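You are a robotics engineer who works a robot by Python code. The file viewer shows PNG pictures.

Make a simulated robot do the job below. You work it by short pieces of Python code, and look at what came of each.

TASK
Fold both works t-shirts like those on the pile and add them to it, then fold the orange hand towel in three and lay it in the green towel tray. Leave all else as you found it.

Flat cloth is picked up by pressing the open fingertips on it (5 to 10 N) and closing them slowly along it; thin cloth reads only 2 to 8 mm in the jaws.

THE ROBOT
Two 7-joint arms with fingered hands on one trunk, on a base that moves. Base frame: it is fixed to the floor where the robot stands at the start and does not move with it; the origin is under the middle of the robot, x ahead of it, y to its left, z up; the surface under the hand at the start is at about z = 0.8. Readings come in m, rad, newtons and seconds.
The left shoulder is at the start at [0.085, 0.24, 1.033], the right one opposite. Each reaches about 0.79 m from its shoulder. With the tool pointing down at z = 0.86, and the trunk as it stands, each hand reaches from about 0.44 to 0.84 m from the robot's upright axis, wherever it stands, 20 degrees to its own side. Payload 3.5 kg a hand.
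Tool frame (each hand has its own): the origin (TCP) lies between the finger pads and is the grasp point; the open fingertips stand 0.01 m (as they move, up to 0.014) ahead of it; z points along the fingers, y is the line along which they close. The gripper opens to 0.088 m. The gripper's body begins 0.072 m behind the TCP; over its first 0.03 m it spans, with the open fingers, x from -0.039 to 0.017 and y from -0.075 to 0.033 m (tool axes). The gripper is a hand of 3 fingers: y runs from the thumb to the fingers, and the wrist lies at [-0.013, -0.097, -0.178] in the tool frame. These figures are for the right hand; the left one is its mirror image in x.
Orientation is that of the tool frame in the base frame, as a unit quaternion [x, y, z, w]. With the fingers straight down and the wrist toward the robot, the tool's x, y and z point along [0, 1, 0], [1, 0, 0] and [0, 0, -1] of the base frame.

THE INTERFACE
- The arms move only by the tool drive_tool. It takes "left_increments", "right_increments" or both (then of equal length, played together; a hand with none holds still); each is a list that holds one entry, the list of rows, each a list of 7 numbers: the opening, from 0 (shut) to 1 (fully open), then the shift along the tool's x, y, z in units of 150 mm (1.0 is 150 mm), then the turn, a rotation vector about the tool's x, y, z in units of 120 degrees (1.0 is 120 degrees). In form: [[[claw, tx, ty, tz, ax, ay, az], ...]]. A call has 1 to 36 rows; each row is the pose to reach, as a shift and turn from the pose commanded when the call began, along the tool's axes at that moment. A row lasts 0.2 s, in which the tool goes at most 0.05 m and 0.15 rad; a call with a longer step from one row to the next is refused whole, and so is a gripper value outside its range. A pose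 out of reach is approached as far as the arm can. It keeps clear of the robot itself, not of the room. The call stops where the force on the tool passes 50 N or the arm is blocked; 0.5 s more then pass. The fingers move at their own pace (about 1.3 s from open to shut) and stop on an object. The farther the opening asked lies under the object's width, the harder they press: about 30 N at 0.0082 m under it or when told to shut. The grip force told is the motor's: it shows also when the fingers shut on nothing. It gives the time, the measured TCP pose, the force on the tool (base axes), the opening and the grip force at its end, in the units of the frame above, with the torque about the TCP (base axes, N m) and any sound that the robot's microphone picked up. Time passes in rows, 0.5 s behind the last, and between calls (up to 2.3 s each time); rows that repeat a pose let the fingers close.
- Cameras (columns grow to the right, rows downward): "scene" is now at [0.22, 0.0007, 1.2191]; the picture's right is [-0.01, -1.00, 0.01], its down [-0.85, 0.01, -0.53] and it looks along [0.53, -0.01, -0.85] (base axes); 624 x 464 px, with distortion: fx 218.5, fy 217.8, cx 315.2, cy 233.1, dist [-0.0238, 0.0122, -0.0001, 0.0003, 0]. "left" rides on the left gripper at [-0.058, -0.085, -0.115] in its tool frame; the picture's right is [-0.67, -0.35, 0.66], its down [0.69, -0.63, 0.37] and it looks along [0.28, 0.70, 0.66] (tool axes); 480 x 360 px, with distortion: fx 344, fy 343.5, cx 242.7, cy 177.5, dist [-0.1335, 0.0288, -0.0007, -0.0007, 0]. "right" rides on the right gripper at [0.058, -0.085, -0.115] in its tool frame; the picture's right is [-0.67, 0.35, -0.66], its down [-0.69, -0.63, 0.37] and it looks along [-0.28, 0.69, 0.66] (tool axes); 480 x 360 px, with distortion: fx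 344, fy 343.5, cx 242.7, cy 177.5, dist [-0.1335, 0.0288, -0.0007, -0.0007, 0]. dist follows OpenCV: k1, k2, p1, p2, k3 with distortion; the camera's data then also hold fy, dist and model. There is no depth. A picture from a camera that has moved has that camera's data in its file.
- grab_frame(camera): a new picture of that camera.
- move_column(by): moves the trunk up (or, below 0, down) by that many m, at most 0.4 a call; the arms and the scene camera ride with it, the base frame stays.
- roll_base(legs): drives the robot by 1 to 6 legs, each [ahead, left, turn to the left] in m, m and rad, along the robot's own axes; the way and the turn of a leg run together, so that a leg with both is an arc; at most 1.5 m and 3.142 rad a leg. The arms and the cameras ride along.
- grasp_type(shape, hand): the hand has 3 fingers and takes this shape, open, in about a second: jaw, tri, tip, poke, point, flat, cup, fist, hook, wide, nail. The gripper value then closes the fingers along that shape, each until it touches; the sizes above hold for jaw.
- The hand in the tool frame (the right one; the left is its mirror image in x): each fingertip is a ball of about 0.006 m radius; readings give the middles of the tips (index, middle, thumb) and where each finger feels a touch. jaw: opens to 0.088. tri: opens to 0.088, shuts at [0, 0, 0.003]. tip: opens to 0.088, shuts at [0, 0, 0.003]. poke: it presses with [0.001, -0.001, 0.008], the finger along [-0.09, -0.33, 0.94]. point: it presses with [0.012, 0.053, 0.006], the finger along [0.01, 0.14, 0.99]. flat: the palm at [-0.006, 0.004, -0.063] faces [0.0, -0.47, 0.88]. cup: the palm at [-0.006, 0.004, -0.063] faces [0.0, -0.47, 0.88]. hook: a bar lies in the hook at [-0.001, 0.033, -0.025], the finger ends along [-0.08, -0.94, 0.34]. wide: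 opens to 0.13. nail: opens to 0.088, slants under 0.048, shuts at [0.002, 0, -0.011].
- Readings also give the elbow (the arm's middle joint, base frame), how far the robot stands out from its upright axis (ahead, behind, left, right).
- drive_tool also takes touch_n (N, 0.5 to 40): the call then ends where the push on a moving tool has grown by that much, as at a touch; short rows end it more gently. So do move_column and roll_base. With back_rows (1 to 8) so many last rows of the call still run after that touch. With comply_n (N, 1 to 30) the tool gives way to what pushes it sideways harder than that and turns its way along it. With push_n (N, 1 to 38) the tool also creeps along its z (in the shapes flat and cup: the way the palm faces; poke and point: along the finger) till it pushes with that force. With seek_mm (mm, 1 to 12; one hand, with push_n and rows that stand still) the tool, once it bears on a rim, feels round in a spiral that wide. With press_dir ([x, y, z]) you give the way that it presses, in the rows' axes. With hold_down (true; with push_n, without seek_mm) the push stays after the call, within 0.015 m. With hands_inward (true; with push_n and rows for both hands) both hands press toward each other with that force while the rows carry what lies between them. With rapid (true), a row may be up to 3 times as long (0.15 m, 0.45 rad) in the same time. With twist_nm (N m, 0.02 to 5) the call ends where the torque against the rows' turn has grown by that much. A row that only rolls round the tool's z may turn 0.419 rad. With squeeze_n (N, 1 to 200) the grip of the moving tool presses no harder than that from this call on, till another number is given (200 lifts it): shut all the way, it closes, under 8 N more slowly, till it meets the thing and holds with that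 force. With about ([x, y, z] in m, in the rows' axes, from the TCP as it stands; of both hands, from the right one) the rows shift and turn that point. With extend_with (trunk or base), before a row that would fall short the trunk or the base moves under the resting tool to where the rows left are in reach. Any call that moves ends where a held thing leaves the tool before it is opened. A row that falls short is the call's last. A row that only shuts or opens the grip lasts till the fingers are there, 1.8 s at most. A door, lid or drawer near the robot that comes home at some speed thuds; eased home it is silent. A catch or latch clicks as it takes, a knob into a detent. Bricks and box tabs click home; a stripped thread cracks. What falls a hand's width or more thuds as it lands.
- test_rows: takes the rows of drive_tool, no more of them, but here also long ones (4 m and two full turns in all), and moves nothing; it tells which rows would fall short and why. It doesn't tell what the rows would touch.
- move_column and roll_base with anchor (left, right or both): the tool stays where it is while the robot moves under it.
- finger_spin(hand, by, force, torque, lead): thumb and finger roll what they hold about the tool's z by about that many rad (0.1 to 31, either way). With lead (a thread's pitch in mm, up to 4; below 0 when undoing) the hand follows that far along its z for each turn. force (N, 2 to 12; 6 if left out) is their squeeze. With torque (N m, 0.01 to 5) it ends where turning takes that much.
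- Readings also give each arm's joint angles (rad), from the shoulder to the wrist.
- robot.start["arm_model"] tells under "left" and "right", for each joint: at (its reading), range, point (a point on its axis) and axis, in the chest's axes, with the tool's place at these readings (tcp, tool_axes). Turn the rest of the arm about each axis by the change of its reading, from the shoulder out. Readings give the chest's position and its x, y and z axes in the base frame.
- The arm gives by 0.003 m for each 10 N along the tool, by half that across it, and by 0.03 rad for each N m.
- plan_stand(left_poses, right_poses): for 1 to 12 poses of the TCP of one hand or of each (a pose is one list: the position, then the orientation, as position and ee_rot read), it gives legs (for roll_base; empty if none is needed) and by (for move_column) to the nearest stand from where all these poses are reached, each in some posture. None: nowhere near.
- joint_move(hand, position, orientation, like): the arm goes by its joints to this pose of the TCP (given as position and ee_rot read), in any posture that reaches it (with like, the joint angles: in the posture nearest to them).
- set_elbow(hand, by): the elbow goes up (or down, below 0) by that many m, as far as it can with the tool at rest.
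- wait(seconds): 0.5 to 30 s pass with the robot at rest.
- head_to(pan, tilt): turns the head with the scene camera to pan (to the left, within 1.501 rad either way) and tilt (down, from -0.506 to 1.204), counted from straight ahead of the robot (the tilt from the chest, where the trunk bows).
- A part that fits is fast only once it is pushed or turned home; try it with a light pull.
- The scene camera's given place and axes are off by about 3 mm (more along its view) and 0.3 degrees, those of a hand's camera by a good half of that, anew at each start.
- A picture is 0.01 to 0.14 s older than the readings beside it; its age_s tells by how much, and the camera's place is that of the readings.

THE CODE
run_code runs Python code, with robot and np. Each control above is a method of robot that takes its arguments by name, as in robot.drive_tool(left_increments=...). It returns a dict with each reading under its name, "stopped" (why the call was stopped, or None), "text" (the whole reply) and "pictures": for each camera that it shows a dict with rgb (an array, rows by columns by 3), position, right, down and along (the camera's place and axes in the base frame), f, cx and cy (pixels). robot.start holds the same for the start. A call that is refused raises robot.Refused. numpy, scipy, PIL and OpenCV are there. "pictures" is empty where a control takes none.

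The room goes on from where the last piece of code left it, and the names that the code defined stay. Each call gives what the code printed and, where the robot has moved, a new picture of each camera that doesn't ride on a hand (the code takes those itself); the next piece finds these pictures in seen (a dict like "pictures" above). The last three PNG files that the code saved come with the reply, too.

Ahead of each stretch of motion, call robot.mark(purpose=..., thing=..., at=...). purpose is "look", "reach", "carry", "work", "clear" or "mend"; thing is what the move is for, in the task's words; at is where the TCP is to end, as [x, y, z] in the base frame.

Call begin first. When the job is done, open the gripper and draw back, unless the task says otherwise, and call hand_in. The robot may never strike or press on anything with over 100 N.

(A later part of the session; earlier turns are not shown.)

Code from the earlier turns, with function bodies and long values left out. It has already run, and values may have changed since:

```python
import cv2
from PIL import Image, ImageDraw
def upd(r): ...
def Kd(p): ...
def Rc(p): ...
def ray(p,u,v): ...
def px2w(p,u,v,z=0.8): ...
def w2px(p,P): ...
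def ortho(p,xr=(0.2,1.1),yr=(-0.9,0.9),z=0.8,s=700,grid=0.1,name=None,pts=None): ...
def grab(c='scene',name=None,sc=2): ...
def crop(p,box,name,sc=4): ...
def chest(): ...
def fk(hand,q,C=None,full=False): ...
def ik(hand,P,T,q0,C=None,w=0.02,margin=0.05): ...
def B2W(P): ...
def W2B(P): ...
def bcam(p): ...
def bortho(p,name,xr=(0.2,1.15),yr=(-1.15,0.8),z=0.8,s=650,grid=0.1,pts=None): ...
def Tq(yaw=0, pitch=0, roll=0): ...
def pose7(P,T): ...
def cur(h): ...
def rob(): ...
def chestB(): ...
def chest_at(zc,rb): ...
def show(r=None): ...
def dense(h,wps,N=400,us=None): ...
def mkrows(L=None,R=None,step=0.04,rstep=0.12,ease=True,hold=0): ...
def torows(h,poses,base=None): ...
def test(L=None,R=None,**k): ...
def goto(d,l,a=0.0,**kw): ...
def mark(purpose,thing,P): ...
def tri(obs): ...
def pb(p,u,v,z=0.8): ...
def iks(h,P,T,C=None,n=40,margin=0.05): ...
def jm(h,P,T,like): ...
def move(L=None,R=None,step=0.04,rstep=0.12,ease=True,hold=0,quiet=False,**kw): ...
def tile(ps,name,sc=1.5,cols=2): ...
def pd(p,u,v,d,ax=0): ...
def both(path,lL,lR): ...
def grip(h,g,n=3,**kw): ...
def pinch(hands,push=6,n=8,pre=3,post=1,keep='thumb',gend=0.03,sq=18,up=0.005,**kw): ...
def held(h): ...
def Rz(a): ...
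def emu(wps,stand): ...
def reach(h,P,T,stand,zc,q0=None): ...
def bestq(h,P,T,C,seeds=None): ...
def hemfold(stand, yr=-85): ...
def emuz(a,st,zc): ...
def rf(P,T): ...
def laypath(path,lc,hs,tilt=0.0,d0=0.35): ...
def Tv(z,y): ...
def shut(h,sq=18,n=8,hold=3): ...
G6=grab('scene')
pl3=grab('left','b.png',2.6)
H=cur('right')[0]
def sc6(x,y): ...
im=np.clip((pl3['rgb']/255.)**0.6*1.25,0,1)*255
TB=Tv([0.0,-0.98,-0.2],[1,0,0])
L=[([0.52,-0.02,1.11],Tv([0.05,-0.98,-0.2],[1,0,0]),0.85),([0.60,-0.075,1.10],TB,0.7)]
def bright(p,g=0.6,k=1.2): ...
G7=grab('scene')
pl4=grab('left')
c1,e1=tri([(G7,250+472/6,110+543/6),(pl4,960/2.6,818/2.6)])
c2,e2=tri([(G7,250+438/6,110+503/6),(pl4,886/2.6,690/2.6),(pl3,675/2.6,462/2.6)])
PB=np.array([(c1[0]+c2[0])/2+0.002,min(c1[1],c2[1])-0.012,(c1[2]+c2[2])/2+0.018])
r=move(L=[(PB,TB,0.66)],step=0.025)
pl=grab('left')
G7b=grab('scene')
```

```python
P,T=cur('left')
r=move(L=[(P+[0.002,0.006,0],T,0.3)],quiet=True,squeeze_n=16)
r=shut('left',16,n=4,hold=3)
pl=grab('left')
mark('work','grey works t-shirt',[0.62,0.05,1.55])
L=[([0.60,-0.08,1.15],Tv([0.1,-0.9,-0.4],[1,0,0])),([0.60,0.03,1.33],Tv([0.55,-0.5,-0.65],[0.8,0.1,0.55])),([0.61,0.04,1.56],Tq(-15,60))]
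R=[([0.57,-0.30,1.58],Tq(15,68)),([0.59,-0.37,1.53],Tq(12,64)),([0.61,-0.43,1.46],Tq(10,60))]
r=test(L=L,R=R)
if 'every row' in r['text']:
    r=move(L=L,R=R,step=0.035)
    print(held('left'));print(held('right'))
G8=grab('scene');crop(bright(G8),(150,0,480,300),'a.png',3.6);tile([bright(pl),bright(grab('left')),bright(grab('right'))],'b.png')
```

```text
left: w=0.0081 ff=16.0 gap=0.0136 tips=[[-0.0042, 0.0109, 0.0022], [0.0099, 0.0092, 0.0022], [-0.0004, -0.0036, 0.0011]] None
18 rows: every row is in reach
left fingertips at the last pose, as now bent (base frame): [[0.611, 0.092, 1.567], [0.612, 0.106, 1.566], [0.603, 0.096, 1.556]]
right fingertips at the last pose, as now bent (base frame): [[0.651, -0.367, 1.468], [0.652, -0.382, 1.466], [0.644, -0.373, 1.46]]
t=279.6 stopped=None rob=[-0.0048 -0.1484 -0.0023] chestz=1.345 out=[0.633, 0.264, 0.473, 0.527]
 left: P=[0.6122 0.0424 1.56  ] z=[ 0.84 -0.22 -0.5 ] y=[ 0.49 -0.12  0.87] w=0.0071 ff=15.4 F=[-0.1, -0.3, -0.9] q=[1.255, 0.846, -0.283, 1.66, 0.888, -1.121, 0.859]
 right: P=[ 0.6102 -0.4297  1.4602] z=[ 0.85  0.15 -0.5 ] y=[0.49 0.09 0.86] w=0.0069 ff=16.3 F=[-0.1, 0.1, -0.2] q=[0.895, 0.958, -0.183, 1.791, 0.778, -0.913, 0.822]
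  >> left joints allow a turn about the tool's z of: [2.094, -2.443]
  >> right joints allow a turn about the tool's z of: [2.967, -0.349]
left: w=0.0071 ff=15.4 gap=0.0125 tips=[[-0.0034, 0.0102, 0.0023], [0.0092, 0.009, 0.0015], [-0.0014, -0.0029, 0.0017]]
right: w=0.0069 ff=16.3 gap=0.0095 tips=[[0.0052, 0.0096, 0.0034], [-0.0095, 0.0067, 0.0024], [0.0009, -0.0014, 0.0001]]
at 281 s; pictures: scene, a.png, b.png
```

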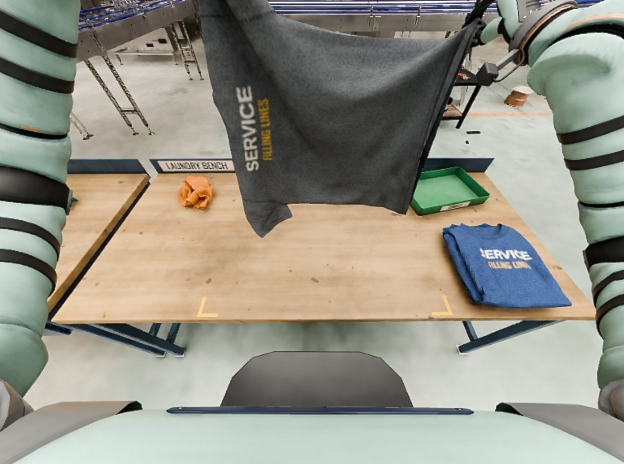

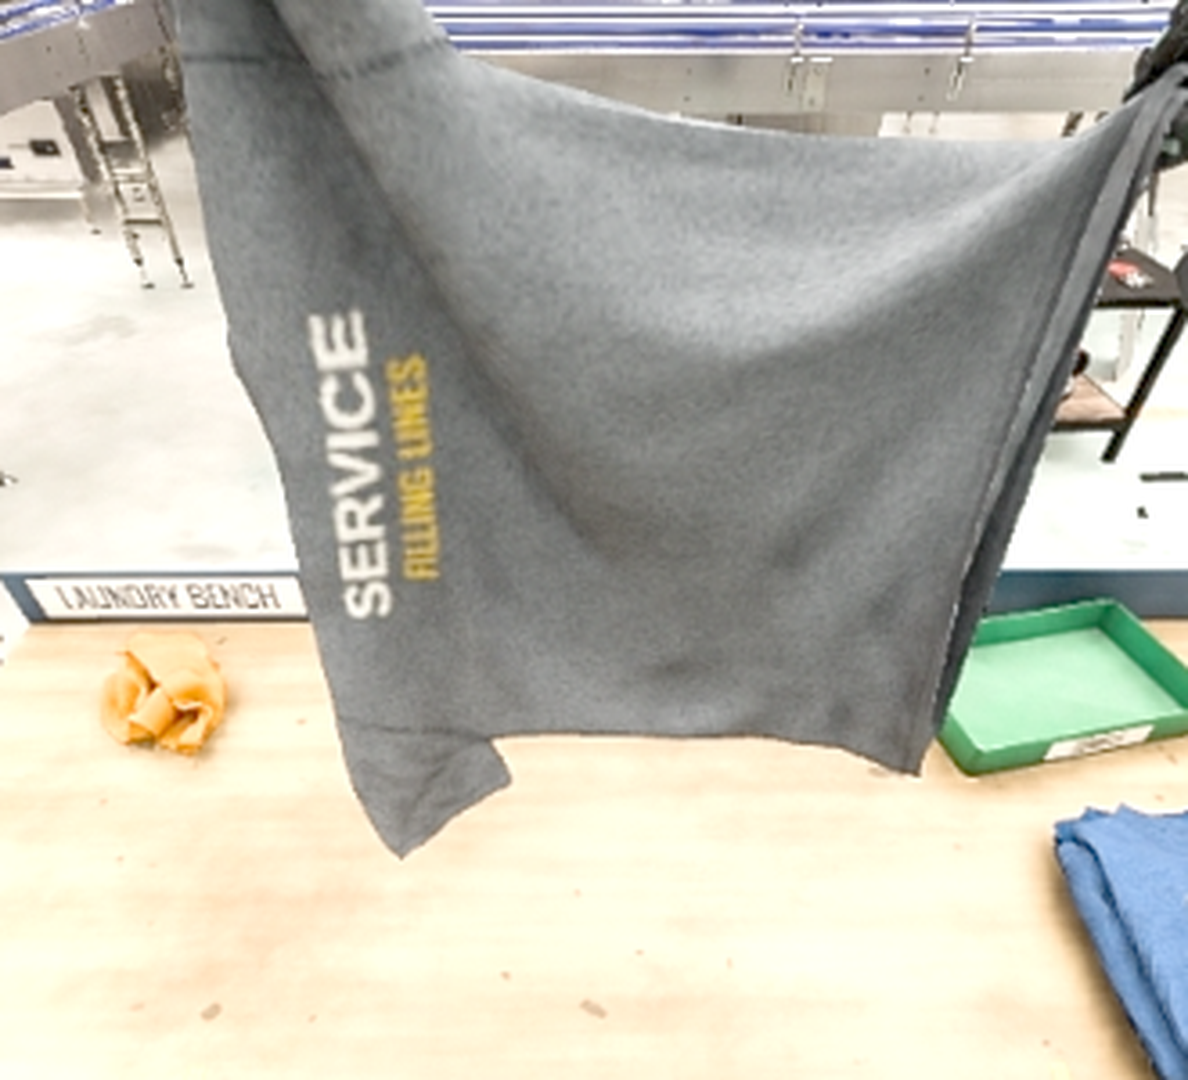

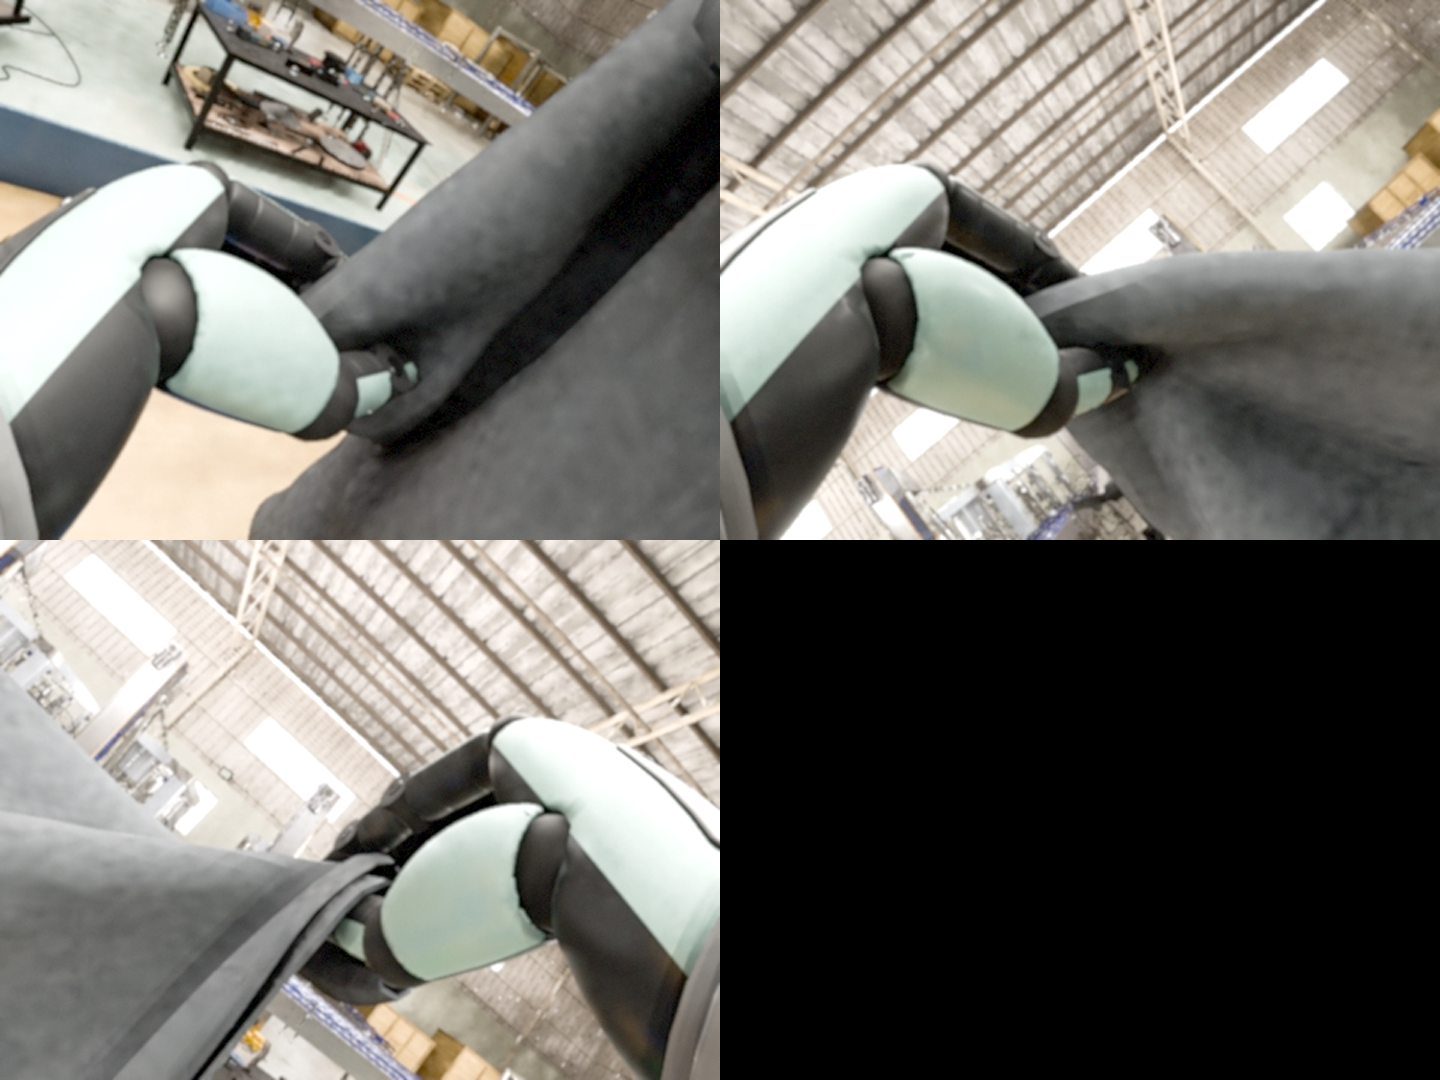

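```python
mark('work','grey works t-shirt',[0.66,-0.01,1.55])
r=goto(0.042,-0.215,0.0)
r=move(L=[([0.65,-0.012,1.555],Tq(-8,62))],R=[([0.65,-0.505,1.44],Tq(6,60))],step=0.02)
print(held('left'));print(held('right'))
G9=grab('scene');crop(bright(G9),(150,0,480,300),'a.png',3.6);tile([bright(grab('left')),bright(grab('right'))],'b.png')
```

```text
t=284.6 stopped=None rob=[ 0.0474 -0.2184 -0.0013] chestz=1.345 out=[0.619, 0.245, 0.48, 0.522]
 left: P=[ 0.6441 -0.0039  1.5561] z=[ 0.88 -0.13 -0.47] y=[ 0.46 -0.06  0.88] w=0.0071 ff=16.0 F=[0.1, -0.3, -1.6] q=[1.199, 0.853, -0.251, 1.766, 0.768, -1.218, 0.976]
 right: P=[ 0.6469 -0.4975  1.4437] z=[ 0.86  0.09 -0.5 ] y=[0.49 0.05 0.87] w=0.0069 ff=15.9 F=[0.3, 1.3, 0.4] q=[0.824, 0.911, -0.148, 1.88, 0.651, -1.002, 0.913]
  >> left joints allow a turn about the tool's z of: [4.538, -2.443]
  >> right joints allow a turn about the tool's z of: [2.793, -0.524]
left: w=0.0071 ff=16.0 gap=0.0125 tips=[[-0.0034, 0.0102, 0.0023], [0.0092, 0.009, 0.0015], [-0.0014, -0.0029, 0.0017]]
right: w=0.0069 ff=15.9 gap=0.0095 tips=[[0.0052, 0.0096, 0.0034], [-0.0095, 0.0067, 0.0024], [0.0009, -0.0014, 0.0001]]
at 286 s; pictures: scene, a.png, b.png
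```

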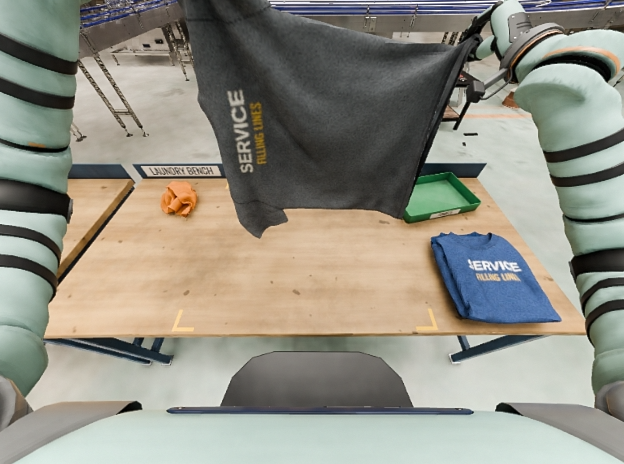

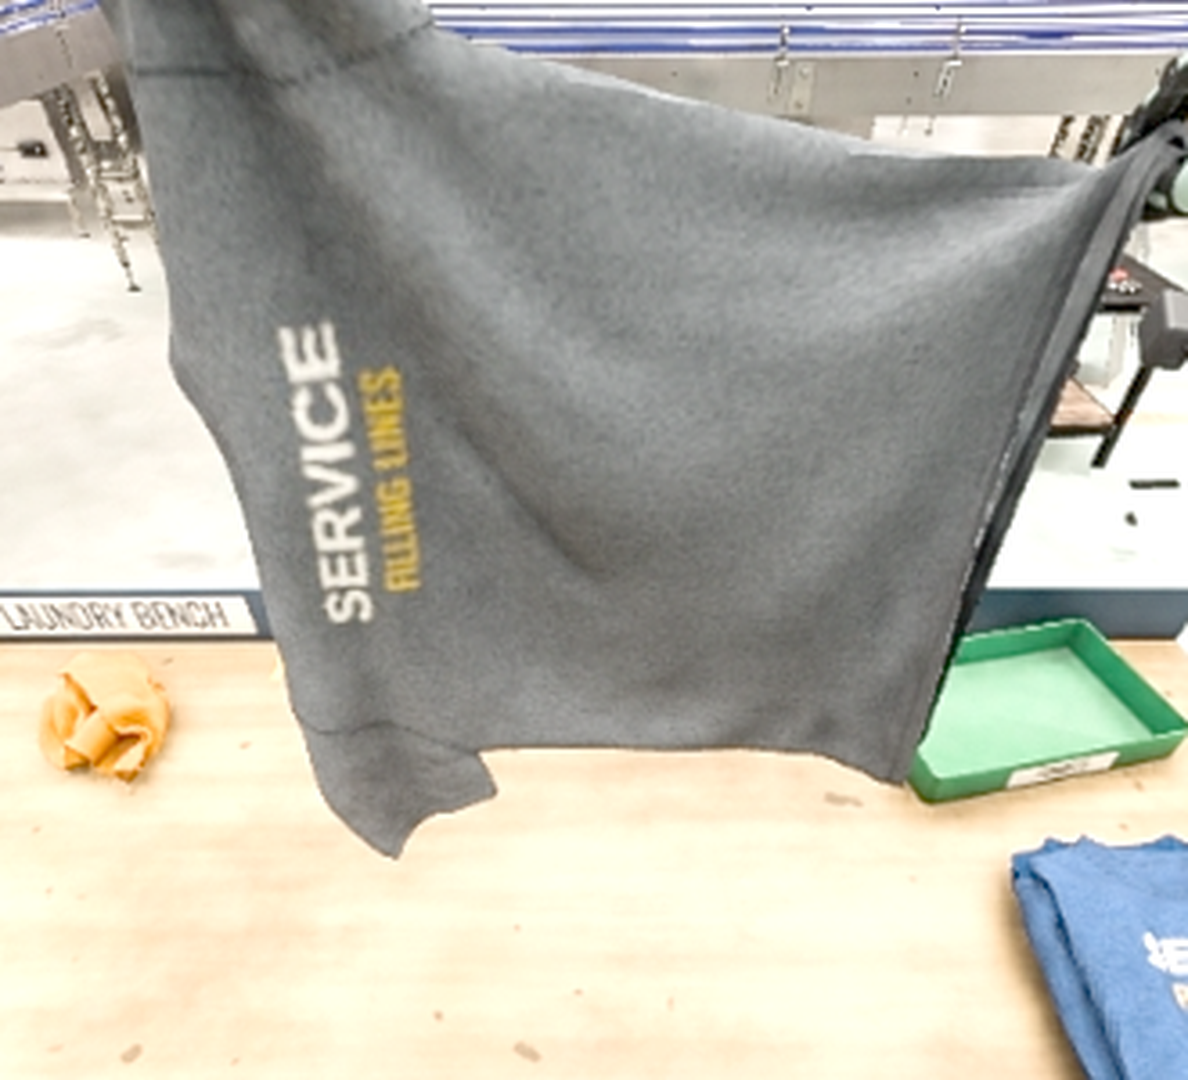

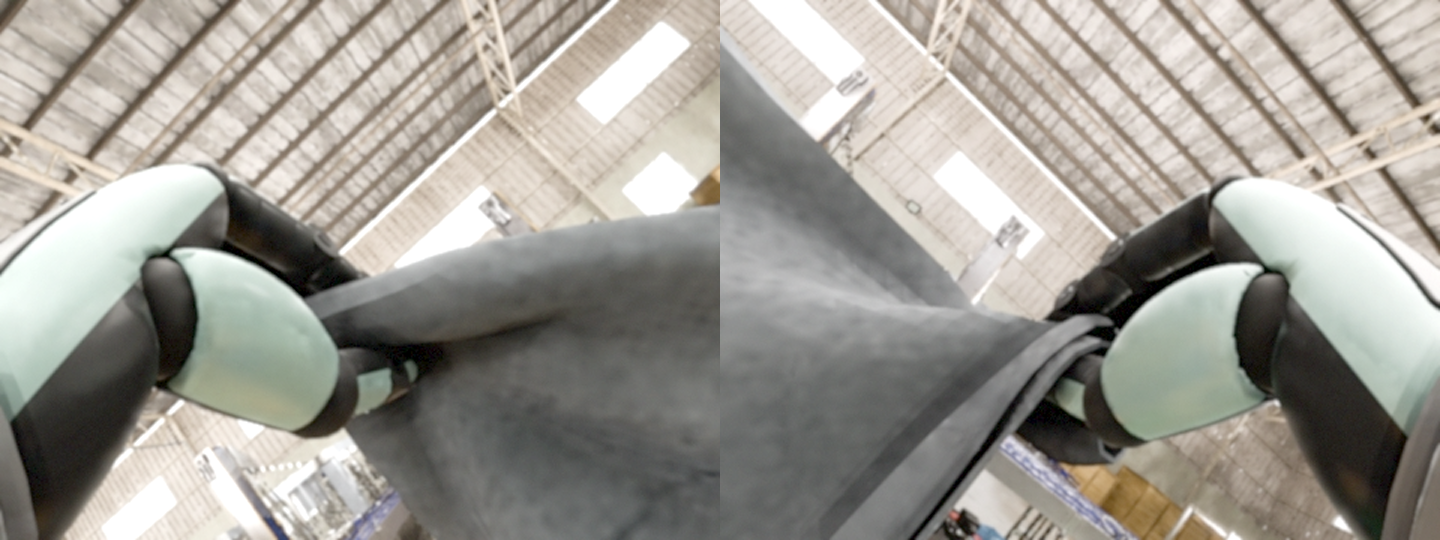

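```python
def frontal(p,d,name,lr=(-0.65,0.25),zr=(0.78,1.6),s=1100,grid=0.1):
    q=bcam(p);H=int((zr[1]-zr[0])*s);W=int((lr[1]-lr[0])*s)
    Z=zr[1]-(np.arange(H)+.5)/s;Y=lr[1]-(np.arange(W)+.5)/s;ZZ,YY=np.meshgrid(Z,Y,indexing='ij')
    uv=w2px(q,np.stack([np.full(ZZ.size,d),YY.ravel(),ZZ.ravel()],1)).astype(np.float32)
    I=Image.fromarray(cv2.remap(p['rgb'],uv[:,0].reshape(H,W),uv[:,1].reshape(H,W),cv2.INTER_CUBIC));D=ImageDraw.Draw(I,'RGBA')
    for z in np.arange(np.ceil(zr[0]/grid)*grid,zr[1],grid):
        r_=(zr[1]-z)*s;D.line([(0,r_),(W,r_)],fill=(255,255,255,70));D.text((2,r_-11),f'{z:.2f}',fill=(255,0,0,255))
    for y in np.arange(np.ceil(lr[0]/grid)*grid,lr[1],grid):
        c=(lr[1]-y)*s;D.line([(c,0),(c,H)],fill=(255,255,255,70));D.text((c+2,2),f'{y:.2f}',fill=(255,0,0,255))
    I.save(name)
frontal(bright(G9),0.65,'a.png')
```

```text
at 286 s; pictures: a.png
```

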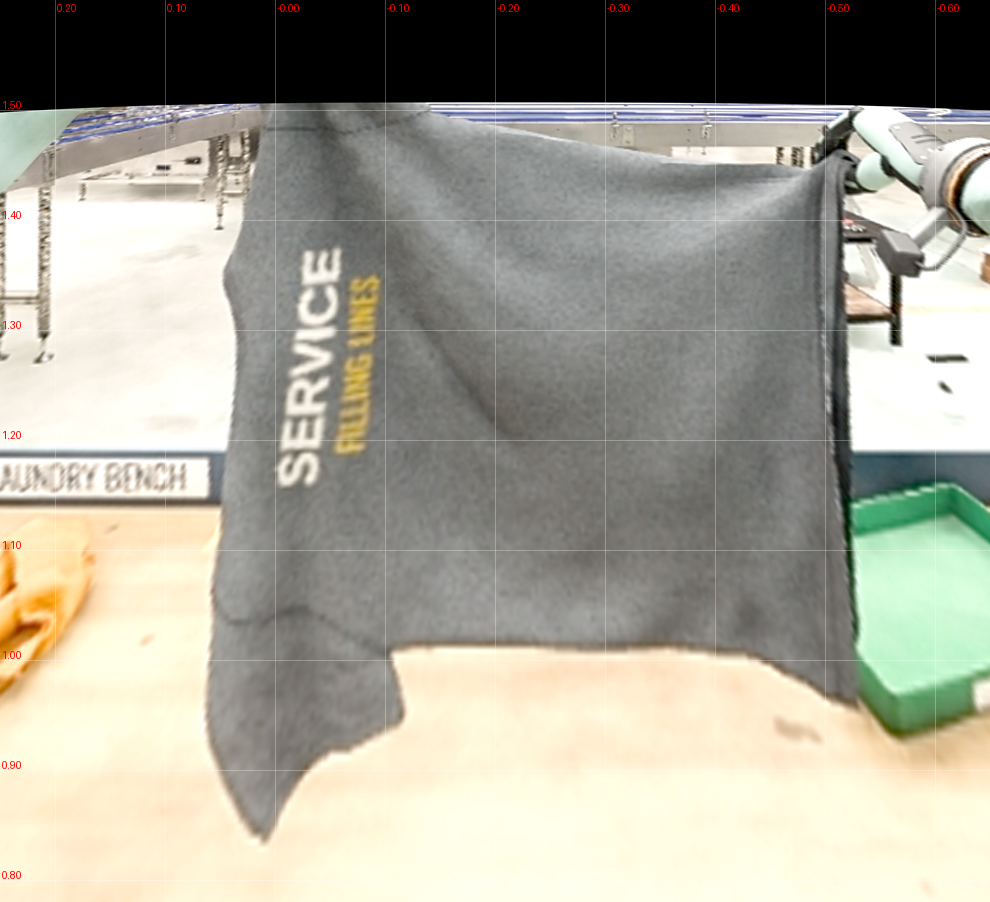

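```python
L=[([0.52,-0.02,1.43],Tq(-15,45))];R=[([0.52,-0.475,1.635],Tq(10,62))]
r=test(L=L,R=R)
if 'every row' in r['text']:
    mark('work','grey works t-shirt',[0.52,-0.02,1.43])
    r=move(L=L,R=R,step=0.03)
print(held('left'));print(held('right'))
G9=grab('scene');frontal(bright(G9),0.52,'a.png');tile([bright(grab('left')),bright(grab('right'))],'b.png')
```

```text
8 rows: every row is in reach
left fingertips at the last pose, as now bent (base frame): [[0.53, 0.02, 1.435], [0.53, 0.033, 1.435], [0.52, 0.025, 1.427]]
right fingertips at the last pose, as now bent (base frame): [[0.565, -0.42, 1.642], [0.566, -0.434, 1.64], [0.558, -0.426, 1.634]]
t=289.5 stopped=None rob=[ 0.0474 -0.2184 -0.0013] chestz=1.345 out=[0.499, 0.245, 0.54, 0.538]
 left: P=[ 0.521  -0.0204  1.4292] z=[ 0.68 -0.18 -0.71] y=[ 0.68 -0.18  0.71] w=0.0066 ff=15.6 F=[0.7, -0.7, -1.9] q=[0.897, 1.044, -0.157, 2.288, 1.185, -1.571, 1.262]
 right: P=[ 0.5177 -0.4731  1.6363] z=[ 0.87  0.15 -0.47] y=[0.47 0.08 0.88] w=0.0069 ff=15.9 F=[0.0, -0.2, -0.8] q=[1.293, 1.157, -0.101, 1.96, 1.25, -1.492, 1.094]
  >> left joints allow a turn about the tool's z of: [5.061, -0.873]
  >> right joints allow a turn about the tool's z of: [1.222, -2.443]
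left: w=0.0066 ff=15.6 gap=0.0111 tips=[[-0.0043, 0.0082, 0.0026], [0.0086, 0.0073, 0.0024], [-0.0009, -0.0033, 0.0001]]
right: w=0.0069 ff=15.9 gap=0.0095 tips=[[0.0052, 0.0096, 0.0034], [-0.0095, 0.0067, 0.0024], [0.0009, -0.0014, 0.0001]]
at 291 s; pictures: scene, a.png, b.png
```

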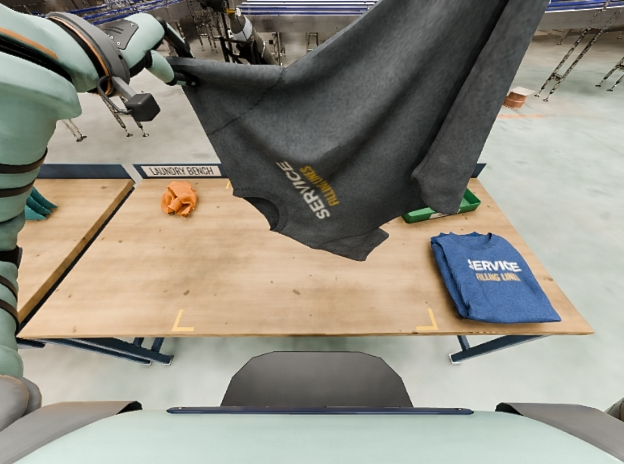

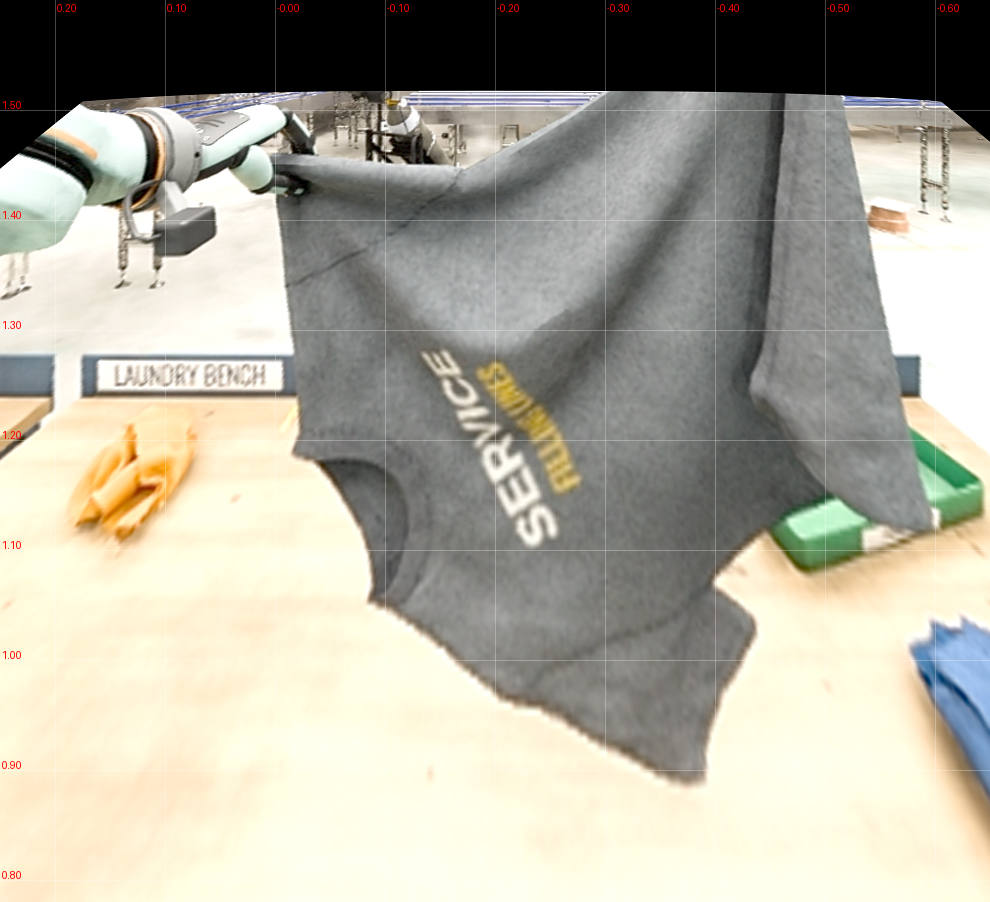

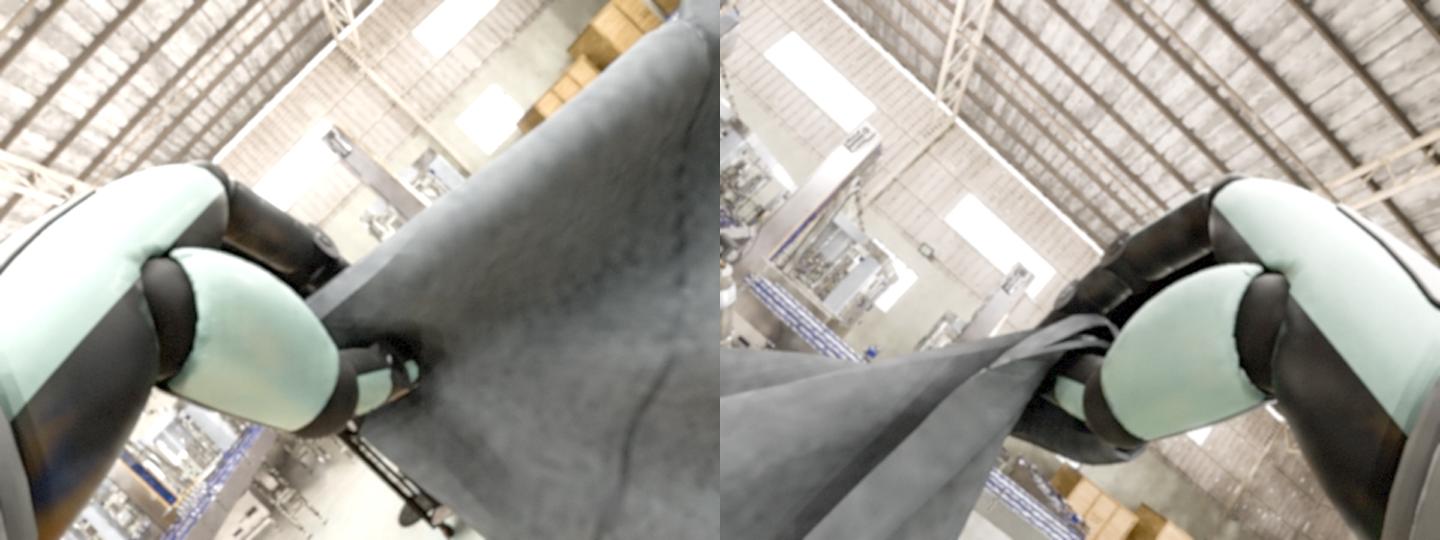

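```python
mark('work','grey works t-shirt',[0.50,-0.005,1.46])
r=move(L=[([0.50,-0.003,1.46],Tq(-15,45))],R=[([0.50,-0.50,1.53],Tq(0,55))],step=0.025)
print(held('left'));print(held('right'))
G9=grab('scene');frontal(bright(G9),0.50,'a.png')
```

```text
t=293.0 stopped=None rob=[ 0.0474 -0.2184 -0.0013] chestz=1.345 out=[0.478, 0.245, 0.556, 0.573]
 left: P=[ 0.4994 -0.0041  1.4601] z=[ 0.68 -0.18 -0.71] y=[ 0.68 -0.18  0.71] w=0.0066 ff=16.0 F=[0.1, -0.6, -0.8] q=[0.93, 1.143, -0.079, 2.292, 1.339, -1.595, 1.274]
 right: P=[ 0.5013 -0.5002  1.5276] z=[ 0.82 -0.01 -0.57] y=[ 0.57 -0.    0.82] w=0.0069 ff=16.0 F=[0.5, 0.7, 0.1] q=[0.979, 1.283, -0.045, 2.246, 1.199, -1.644, 1.377]
  >> left joints allow a turn about the tool's z of: [2.443, -1.047]
  >> right joints allow a turn about the tool's z of: [0.873, -5.236]
left: w=0.0066 ff=16.0 gap=0.0111 tips=[[-0.0043, 0.0082, 0.0026], [0.0086, 0.0073, 0.0024], [-0.0009, -0.0033, 0.0001]]
right: w=0.0069 ff=16.0 gap=0.0095 tips=[[0.0052, 0.0096, 0.0034], [-0.0095, 0.0067, 0.0024], [0.0009, -0.0014, 0.0001]]
at 293 s; pictures: scene, a.png
```

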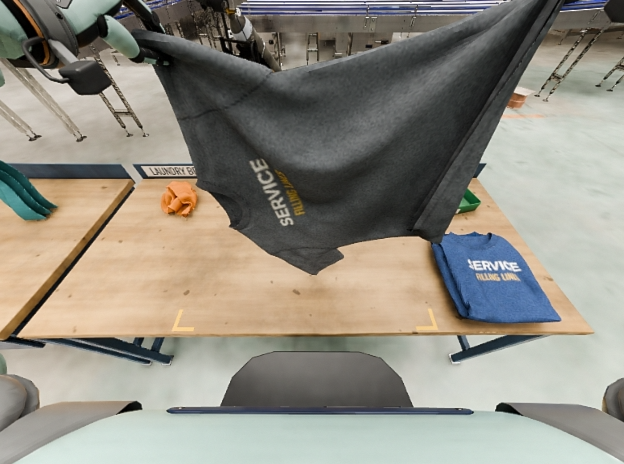

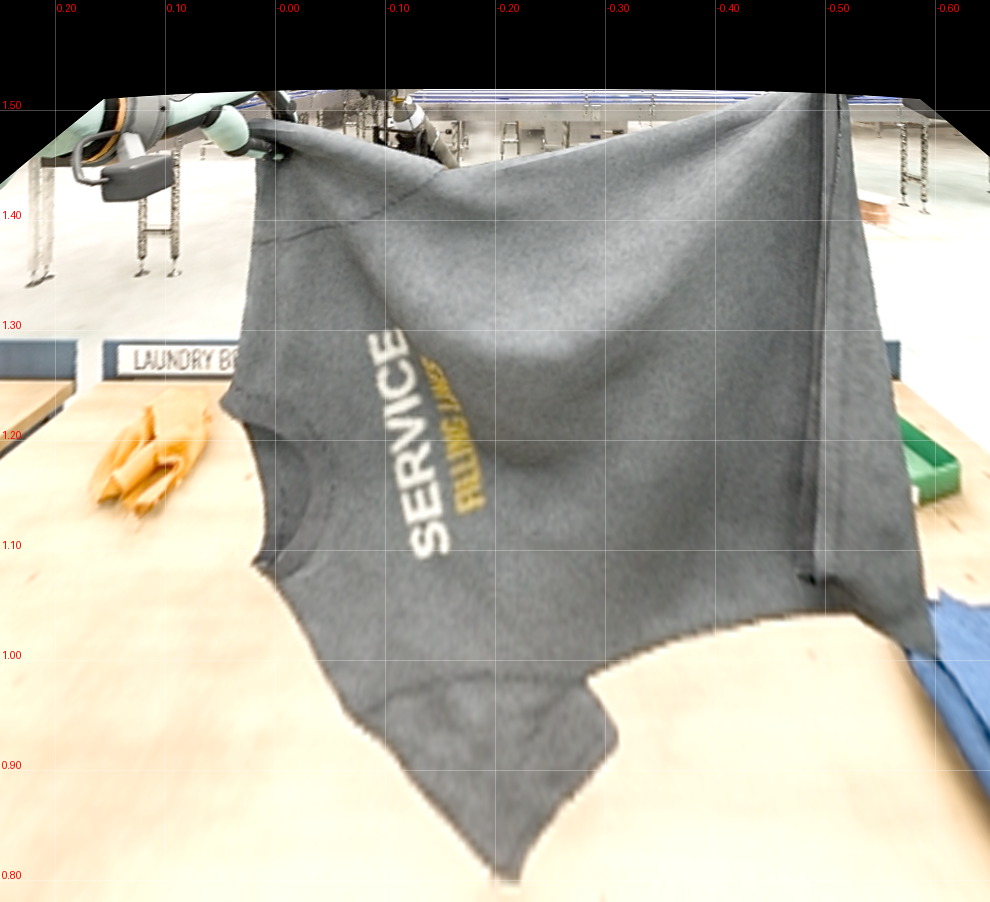

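```python
mark('work','grey works t-shirt',[0.48,0.0,1.51])
r=move(L=[([0.48,0.002,1.51],Tq(-15,45))],R=[([0.48,-0.50,1.485],Tq(25,45))],step=0.025)
print(held('left'));print(held('right'))
G9=grab('scene');frontal(bright(G9),0.48,'a.png')
```

```text
t=295.1 stopped=None rob=[ 0.0474 -0.2184 -0.0013] chestz=1.346 out=[0.46, 0.245, 0.561, 0.587]
 left: P=[0.4804 0.0026 1.5099] z=[ 0.68 -0.18 -0.71] y=[ 0.68 -0.18  0.71] w=0.0066 ff=15.3 F=[0.5, 0.2, -1.3] q=[1.084, 1.237, -0.075, 2.234, 1.513, -1.649, 1.304]
 right: P=[ 0.4791 -0.5002  1.4867] z=[ 0.64  0.3  -0.71] y=[0.64 0.3  0.71] w=0.0069 ff=15.6 F=[0.3, -0.5, -0.9] q=[0.689, 1.246, 0.276, 2.121, 1.703, -1.351, 0.775]
  >> left joints allow a turn about the tool's z of: [2.094, -1.047]
  >> right joints allow a turn about the tool's z of: [1.396, -1.571]
left: w=0.0066 ff=15.3 gap=0.0111 tips=[[-0.0043, 0.0082, 0.0026], [0.0086, 0.0073, 0.0024], [-0.0009, -0.0033, 0.0001]]
right: w=0.0069 ff=15.6 gap=0.0095 tips=[[0.0052, 0.0096, 0.0034], [-0.0095, 0.0067, 0.0024], [0.0009, -0.0014, 0.0001]]
at 295 s; pictures: scene, a.png
```

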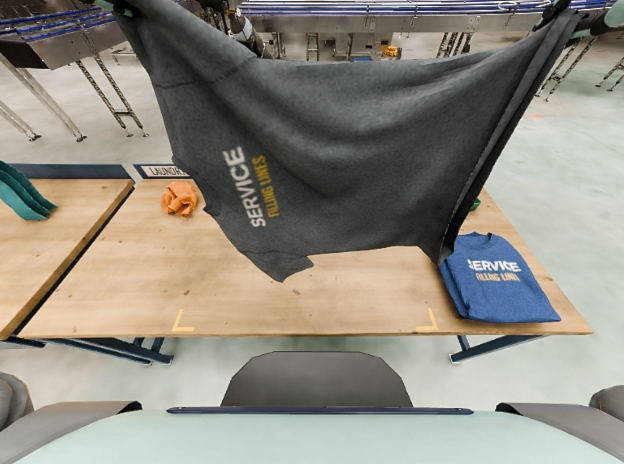

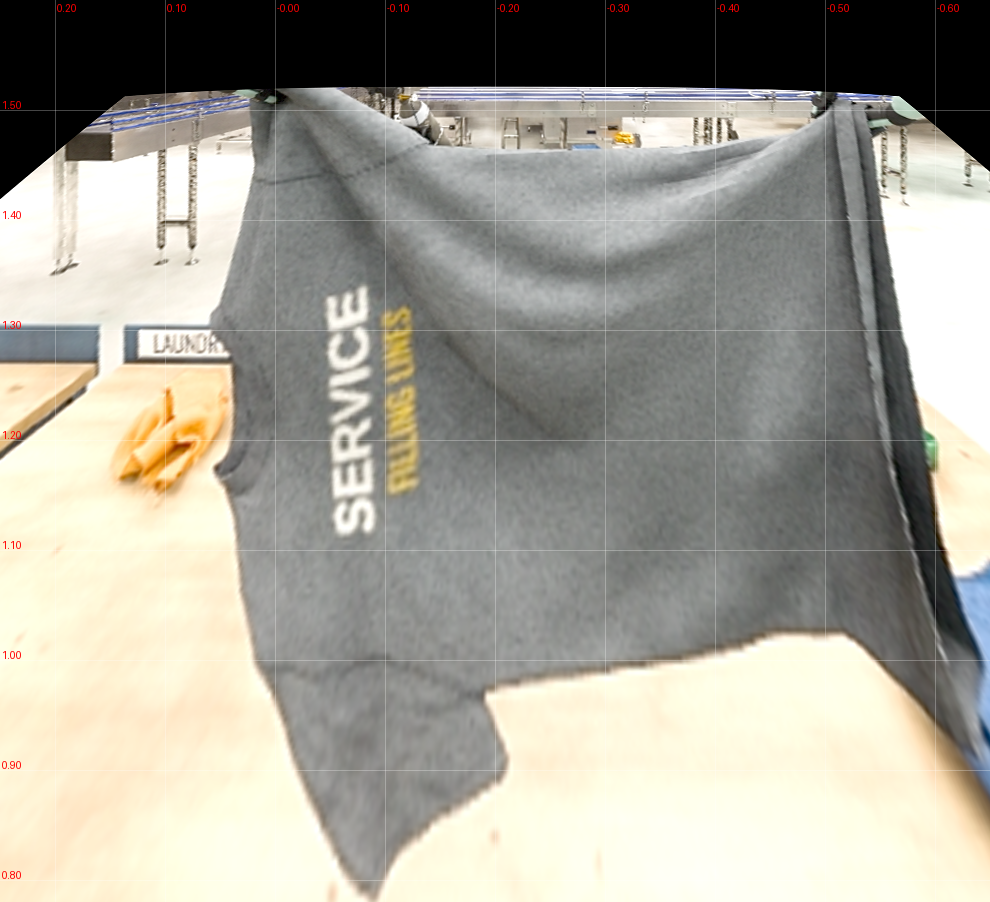

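```python
mark('work','grey works t-shirt',[0.80,0.0,0.83])
r=upd(robot.move_column(by=-0.23,anchor='both'));show(r)
L=[([0.44,0.002,1.34],Tq(-12,28)),([0.47,0.002,1.18],Tq(-8,18)),([0.64,0.002,0.97],Tq(-4,8)),([0.80,0.002,0.832],Tq(0,0))]
R=[([0.44,-0.50,1.33],Tq(20,28)),([0.47,-0.50,1.17],Tq(15,18)),([0.64,-0.50,0.96],Tq(8,8)),([0.795,-0.50,0.832],Tq(5,0))]
r=test(L=L,R=R)
```

```text
t=299.6 stopped=None rob=[ 0.0474 -0.2184 -0.0013] chestz=1.109 out=[0.459, 0.245, 0.472, 0.525]
 left: P=[0.4796 0.0022 1.5122] z=[ 0.69 -0.18 -0.7 ] y=[ 0.68 -0.18  0.71] w=0.0066 ff=16.0 F=[0.1, -0.4, 0.9] q=[2.232, 1.145, -0.38, 1.497, 1.885, -2.121, 1.232]
 right: P=[ 0.4788 -0.501   1.4873] z=[ 0.64  0.3  -0.71] y=[0.64 0.3  0.71] w=0.0069 ff=16.3 F=[0.0, 0.1, -0.5] q=[2.046, 1.363, -0.302, 1.468, 2.082, -1.864, 0.895]
23 rows: every row is in reach
left fingertips at the last pose, as now bent (base frame): [[0.805, 0.07, 0.826], [0.803, 0.083, 0.827], [0.792, 0.072, 0.828]]
right fingertips at the last pose, as now bent (base frame): [[0.845, -0.421, 0.827], [0.844, -0.435, 0.828], [0.835, -0.427, 0.83]]
at 300 s; pictures: scene
```

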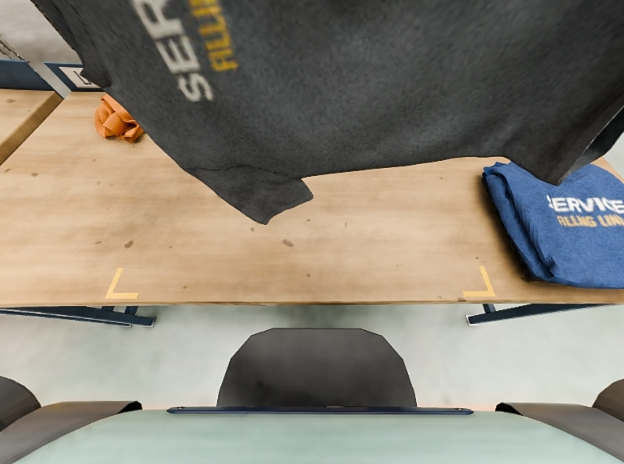

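```python
mark('work','grey works t-shirt',[0.80,0.0,0.83])
r=move(L=L,R=R,step=0.035)
print(held('left'));print(held('right'))
G10=grab('scene');bortho(bright(G10),'a.png',xr=(0.2,1.0),yr=(-0.7,0.3),s=1100);tile([bright(grab('left')),bright(grab('right'))],'b.png')
```

```text
t=306.5 stopped=None rob=[ 0.0474 -0.2184 -0.0013] chestz=1.110 out=[0.798, 0.245, 0.364, 0.391]
 left: P=[0.7996 0.0036 0.8292] z=[-0.01  0.   -1.  ] y=[ 1.   -0.   -0.01] w=0.0061 ff=15.6 F=[0.0, 0.0, -0.1] q=[1.363, 0.524, -0.789, 0.634, 1.155, -1.087, 0.66]
 right: P=[ 0.7952 -0.5001  0.8295] z=[-0. -0. -1.] y=[ 1.    0.09 -0.  ] w=0.0069 ff=16.0 F=[-0.1, -0.2, -0.4] q=[1.349, 0.635, -0.838, 0.602, 1.375, -1.007, 0.368]
  >> left joints allow a turn about the tool's z of: [0.349, -0.524]
  >> right joints allow a turn about the tool's z of: [0.698, -0.175]
left: w=0.0061 ff=15.6 gap=0.0114 tips=[[-0.0039, 0.0081, 0.0032], [0.0094, 0.0081, 0.004], [-0.0009, -0.0033, 0.0001]]
right: w=0.0069 ff=16.0 gap=0.0095 tips=[[0.0052, 0.0096, 0.0034], [-0.0095, 0.0067, 0.0024], [0.0009, -0.0014, 0.0001]]
at 307 s; pictures: scene, a.png, b.png
```

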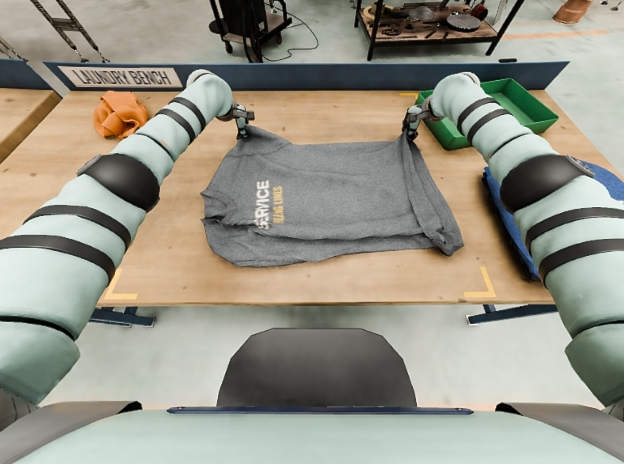

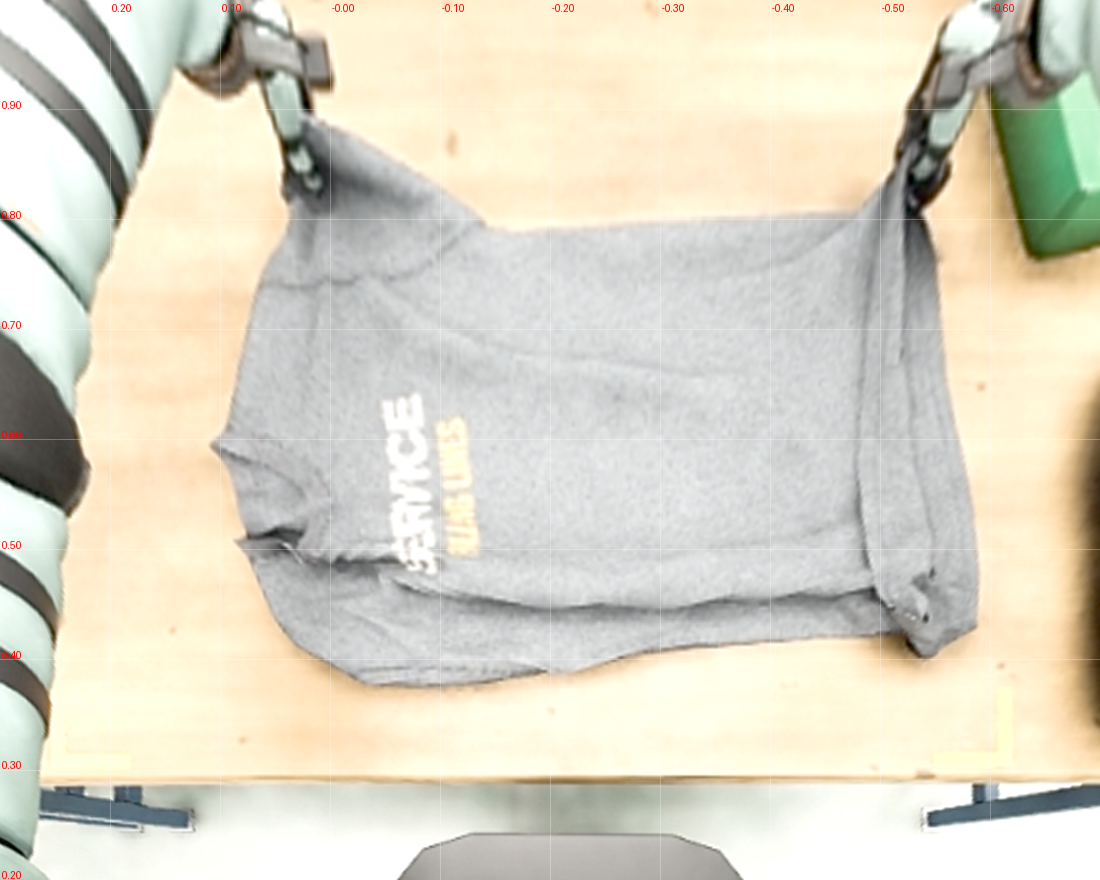

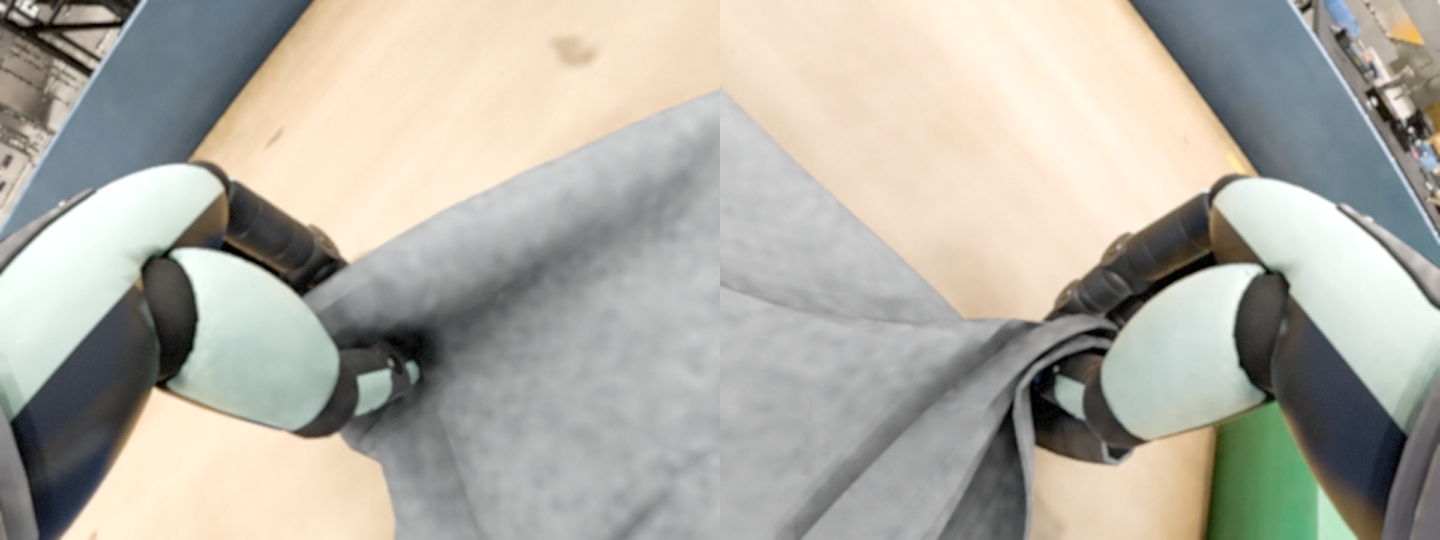

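```python
mark('clear','grey works t-shirt',[0.66,0.08,0.91])
L=[([0.805,0.003,0.83],Tq(0,0),0.5),([0.80,0.02,0.885],Tq(0,0),0.7),([0.66,0.085,0.915],Tq(0,0),0.72)]
R=[([0.795,-0.505,0.83],Tq(5,0),0.5),([0.785,-0.51,0.89],Tq(5,0),0.7),([0.65,-0.54,0.915],Tq(5,0),0.72)]
r=move(L=L,R=R,step=0.03)
G10=grab('scene');bortho(bright(G10),'a.png',xr=(0.3,0.95),yr=(-0.7,0.3),s=1200);pl=grab('left');pr=grab('right');tile([bright(pl),bright(pr)],'b.png',sc=1.8)
```

```text
t=310.9 stopped=None rob=[ 0.0474 -0.2184 -0.0013] chestz=1.110 out=[0.674, 0.245, 0.54, 0.552]
 left: P=[0.6592 0.085  0.9149] z=[-0.   -0.01 -1.  ] y=[ 1.  0. -0.] w=0.0653 ff=0.1 F=[-0.2, 0.1, -0.6] q=[1.025, 1.131, -0.641, 1.677, 1.388, -1.478, 1.127]
 right: P=[ 0.6502 -0.5385  0.9148] z=[-0.  0. -1.] y=[ 1.    0.09 -0.  ] w=0.0652 ff=0.0 F=[-0.1, -0.5, 0.2] q=[1.079, 1.26, -0.778, 1.677, 1.471, -1.286, 0.965]
  >> left joints allow a turn about the tool's z of: [1.92, -1.396]
  >> right joints allow a turn about the tool's z of: [1.571, -1.745]
at 311 s; pictures: scene, a.png, b.png
```

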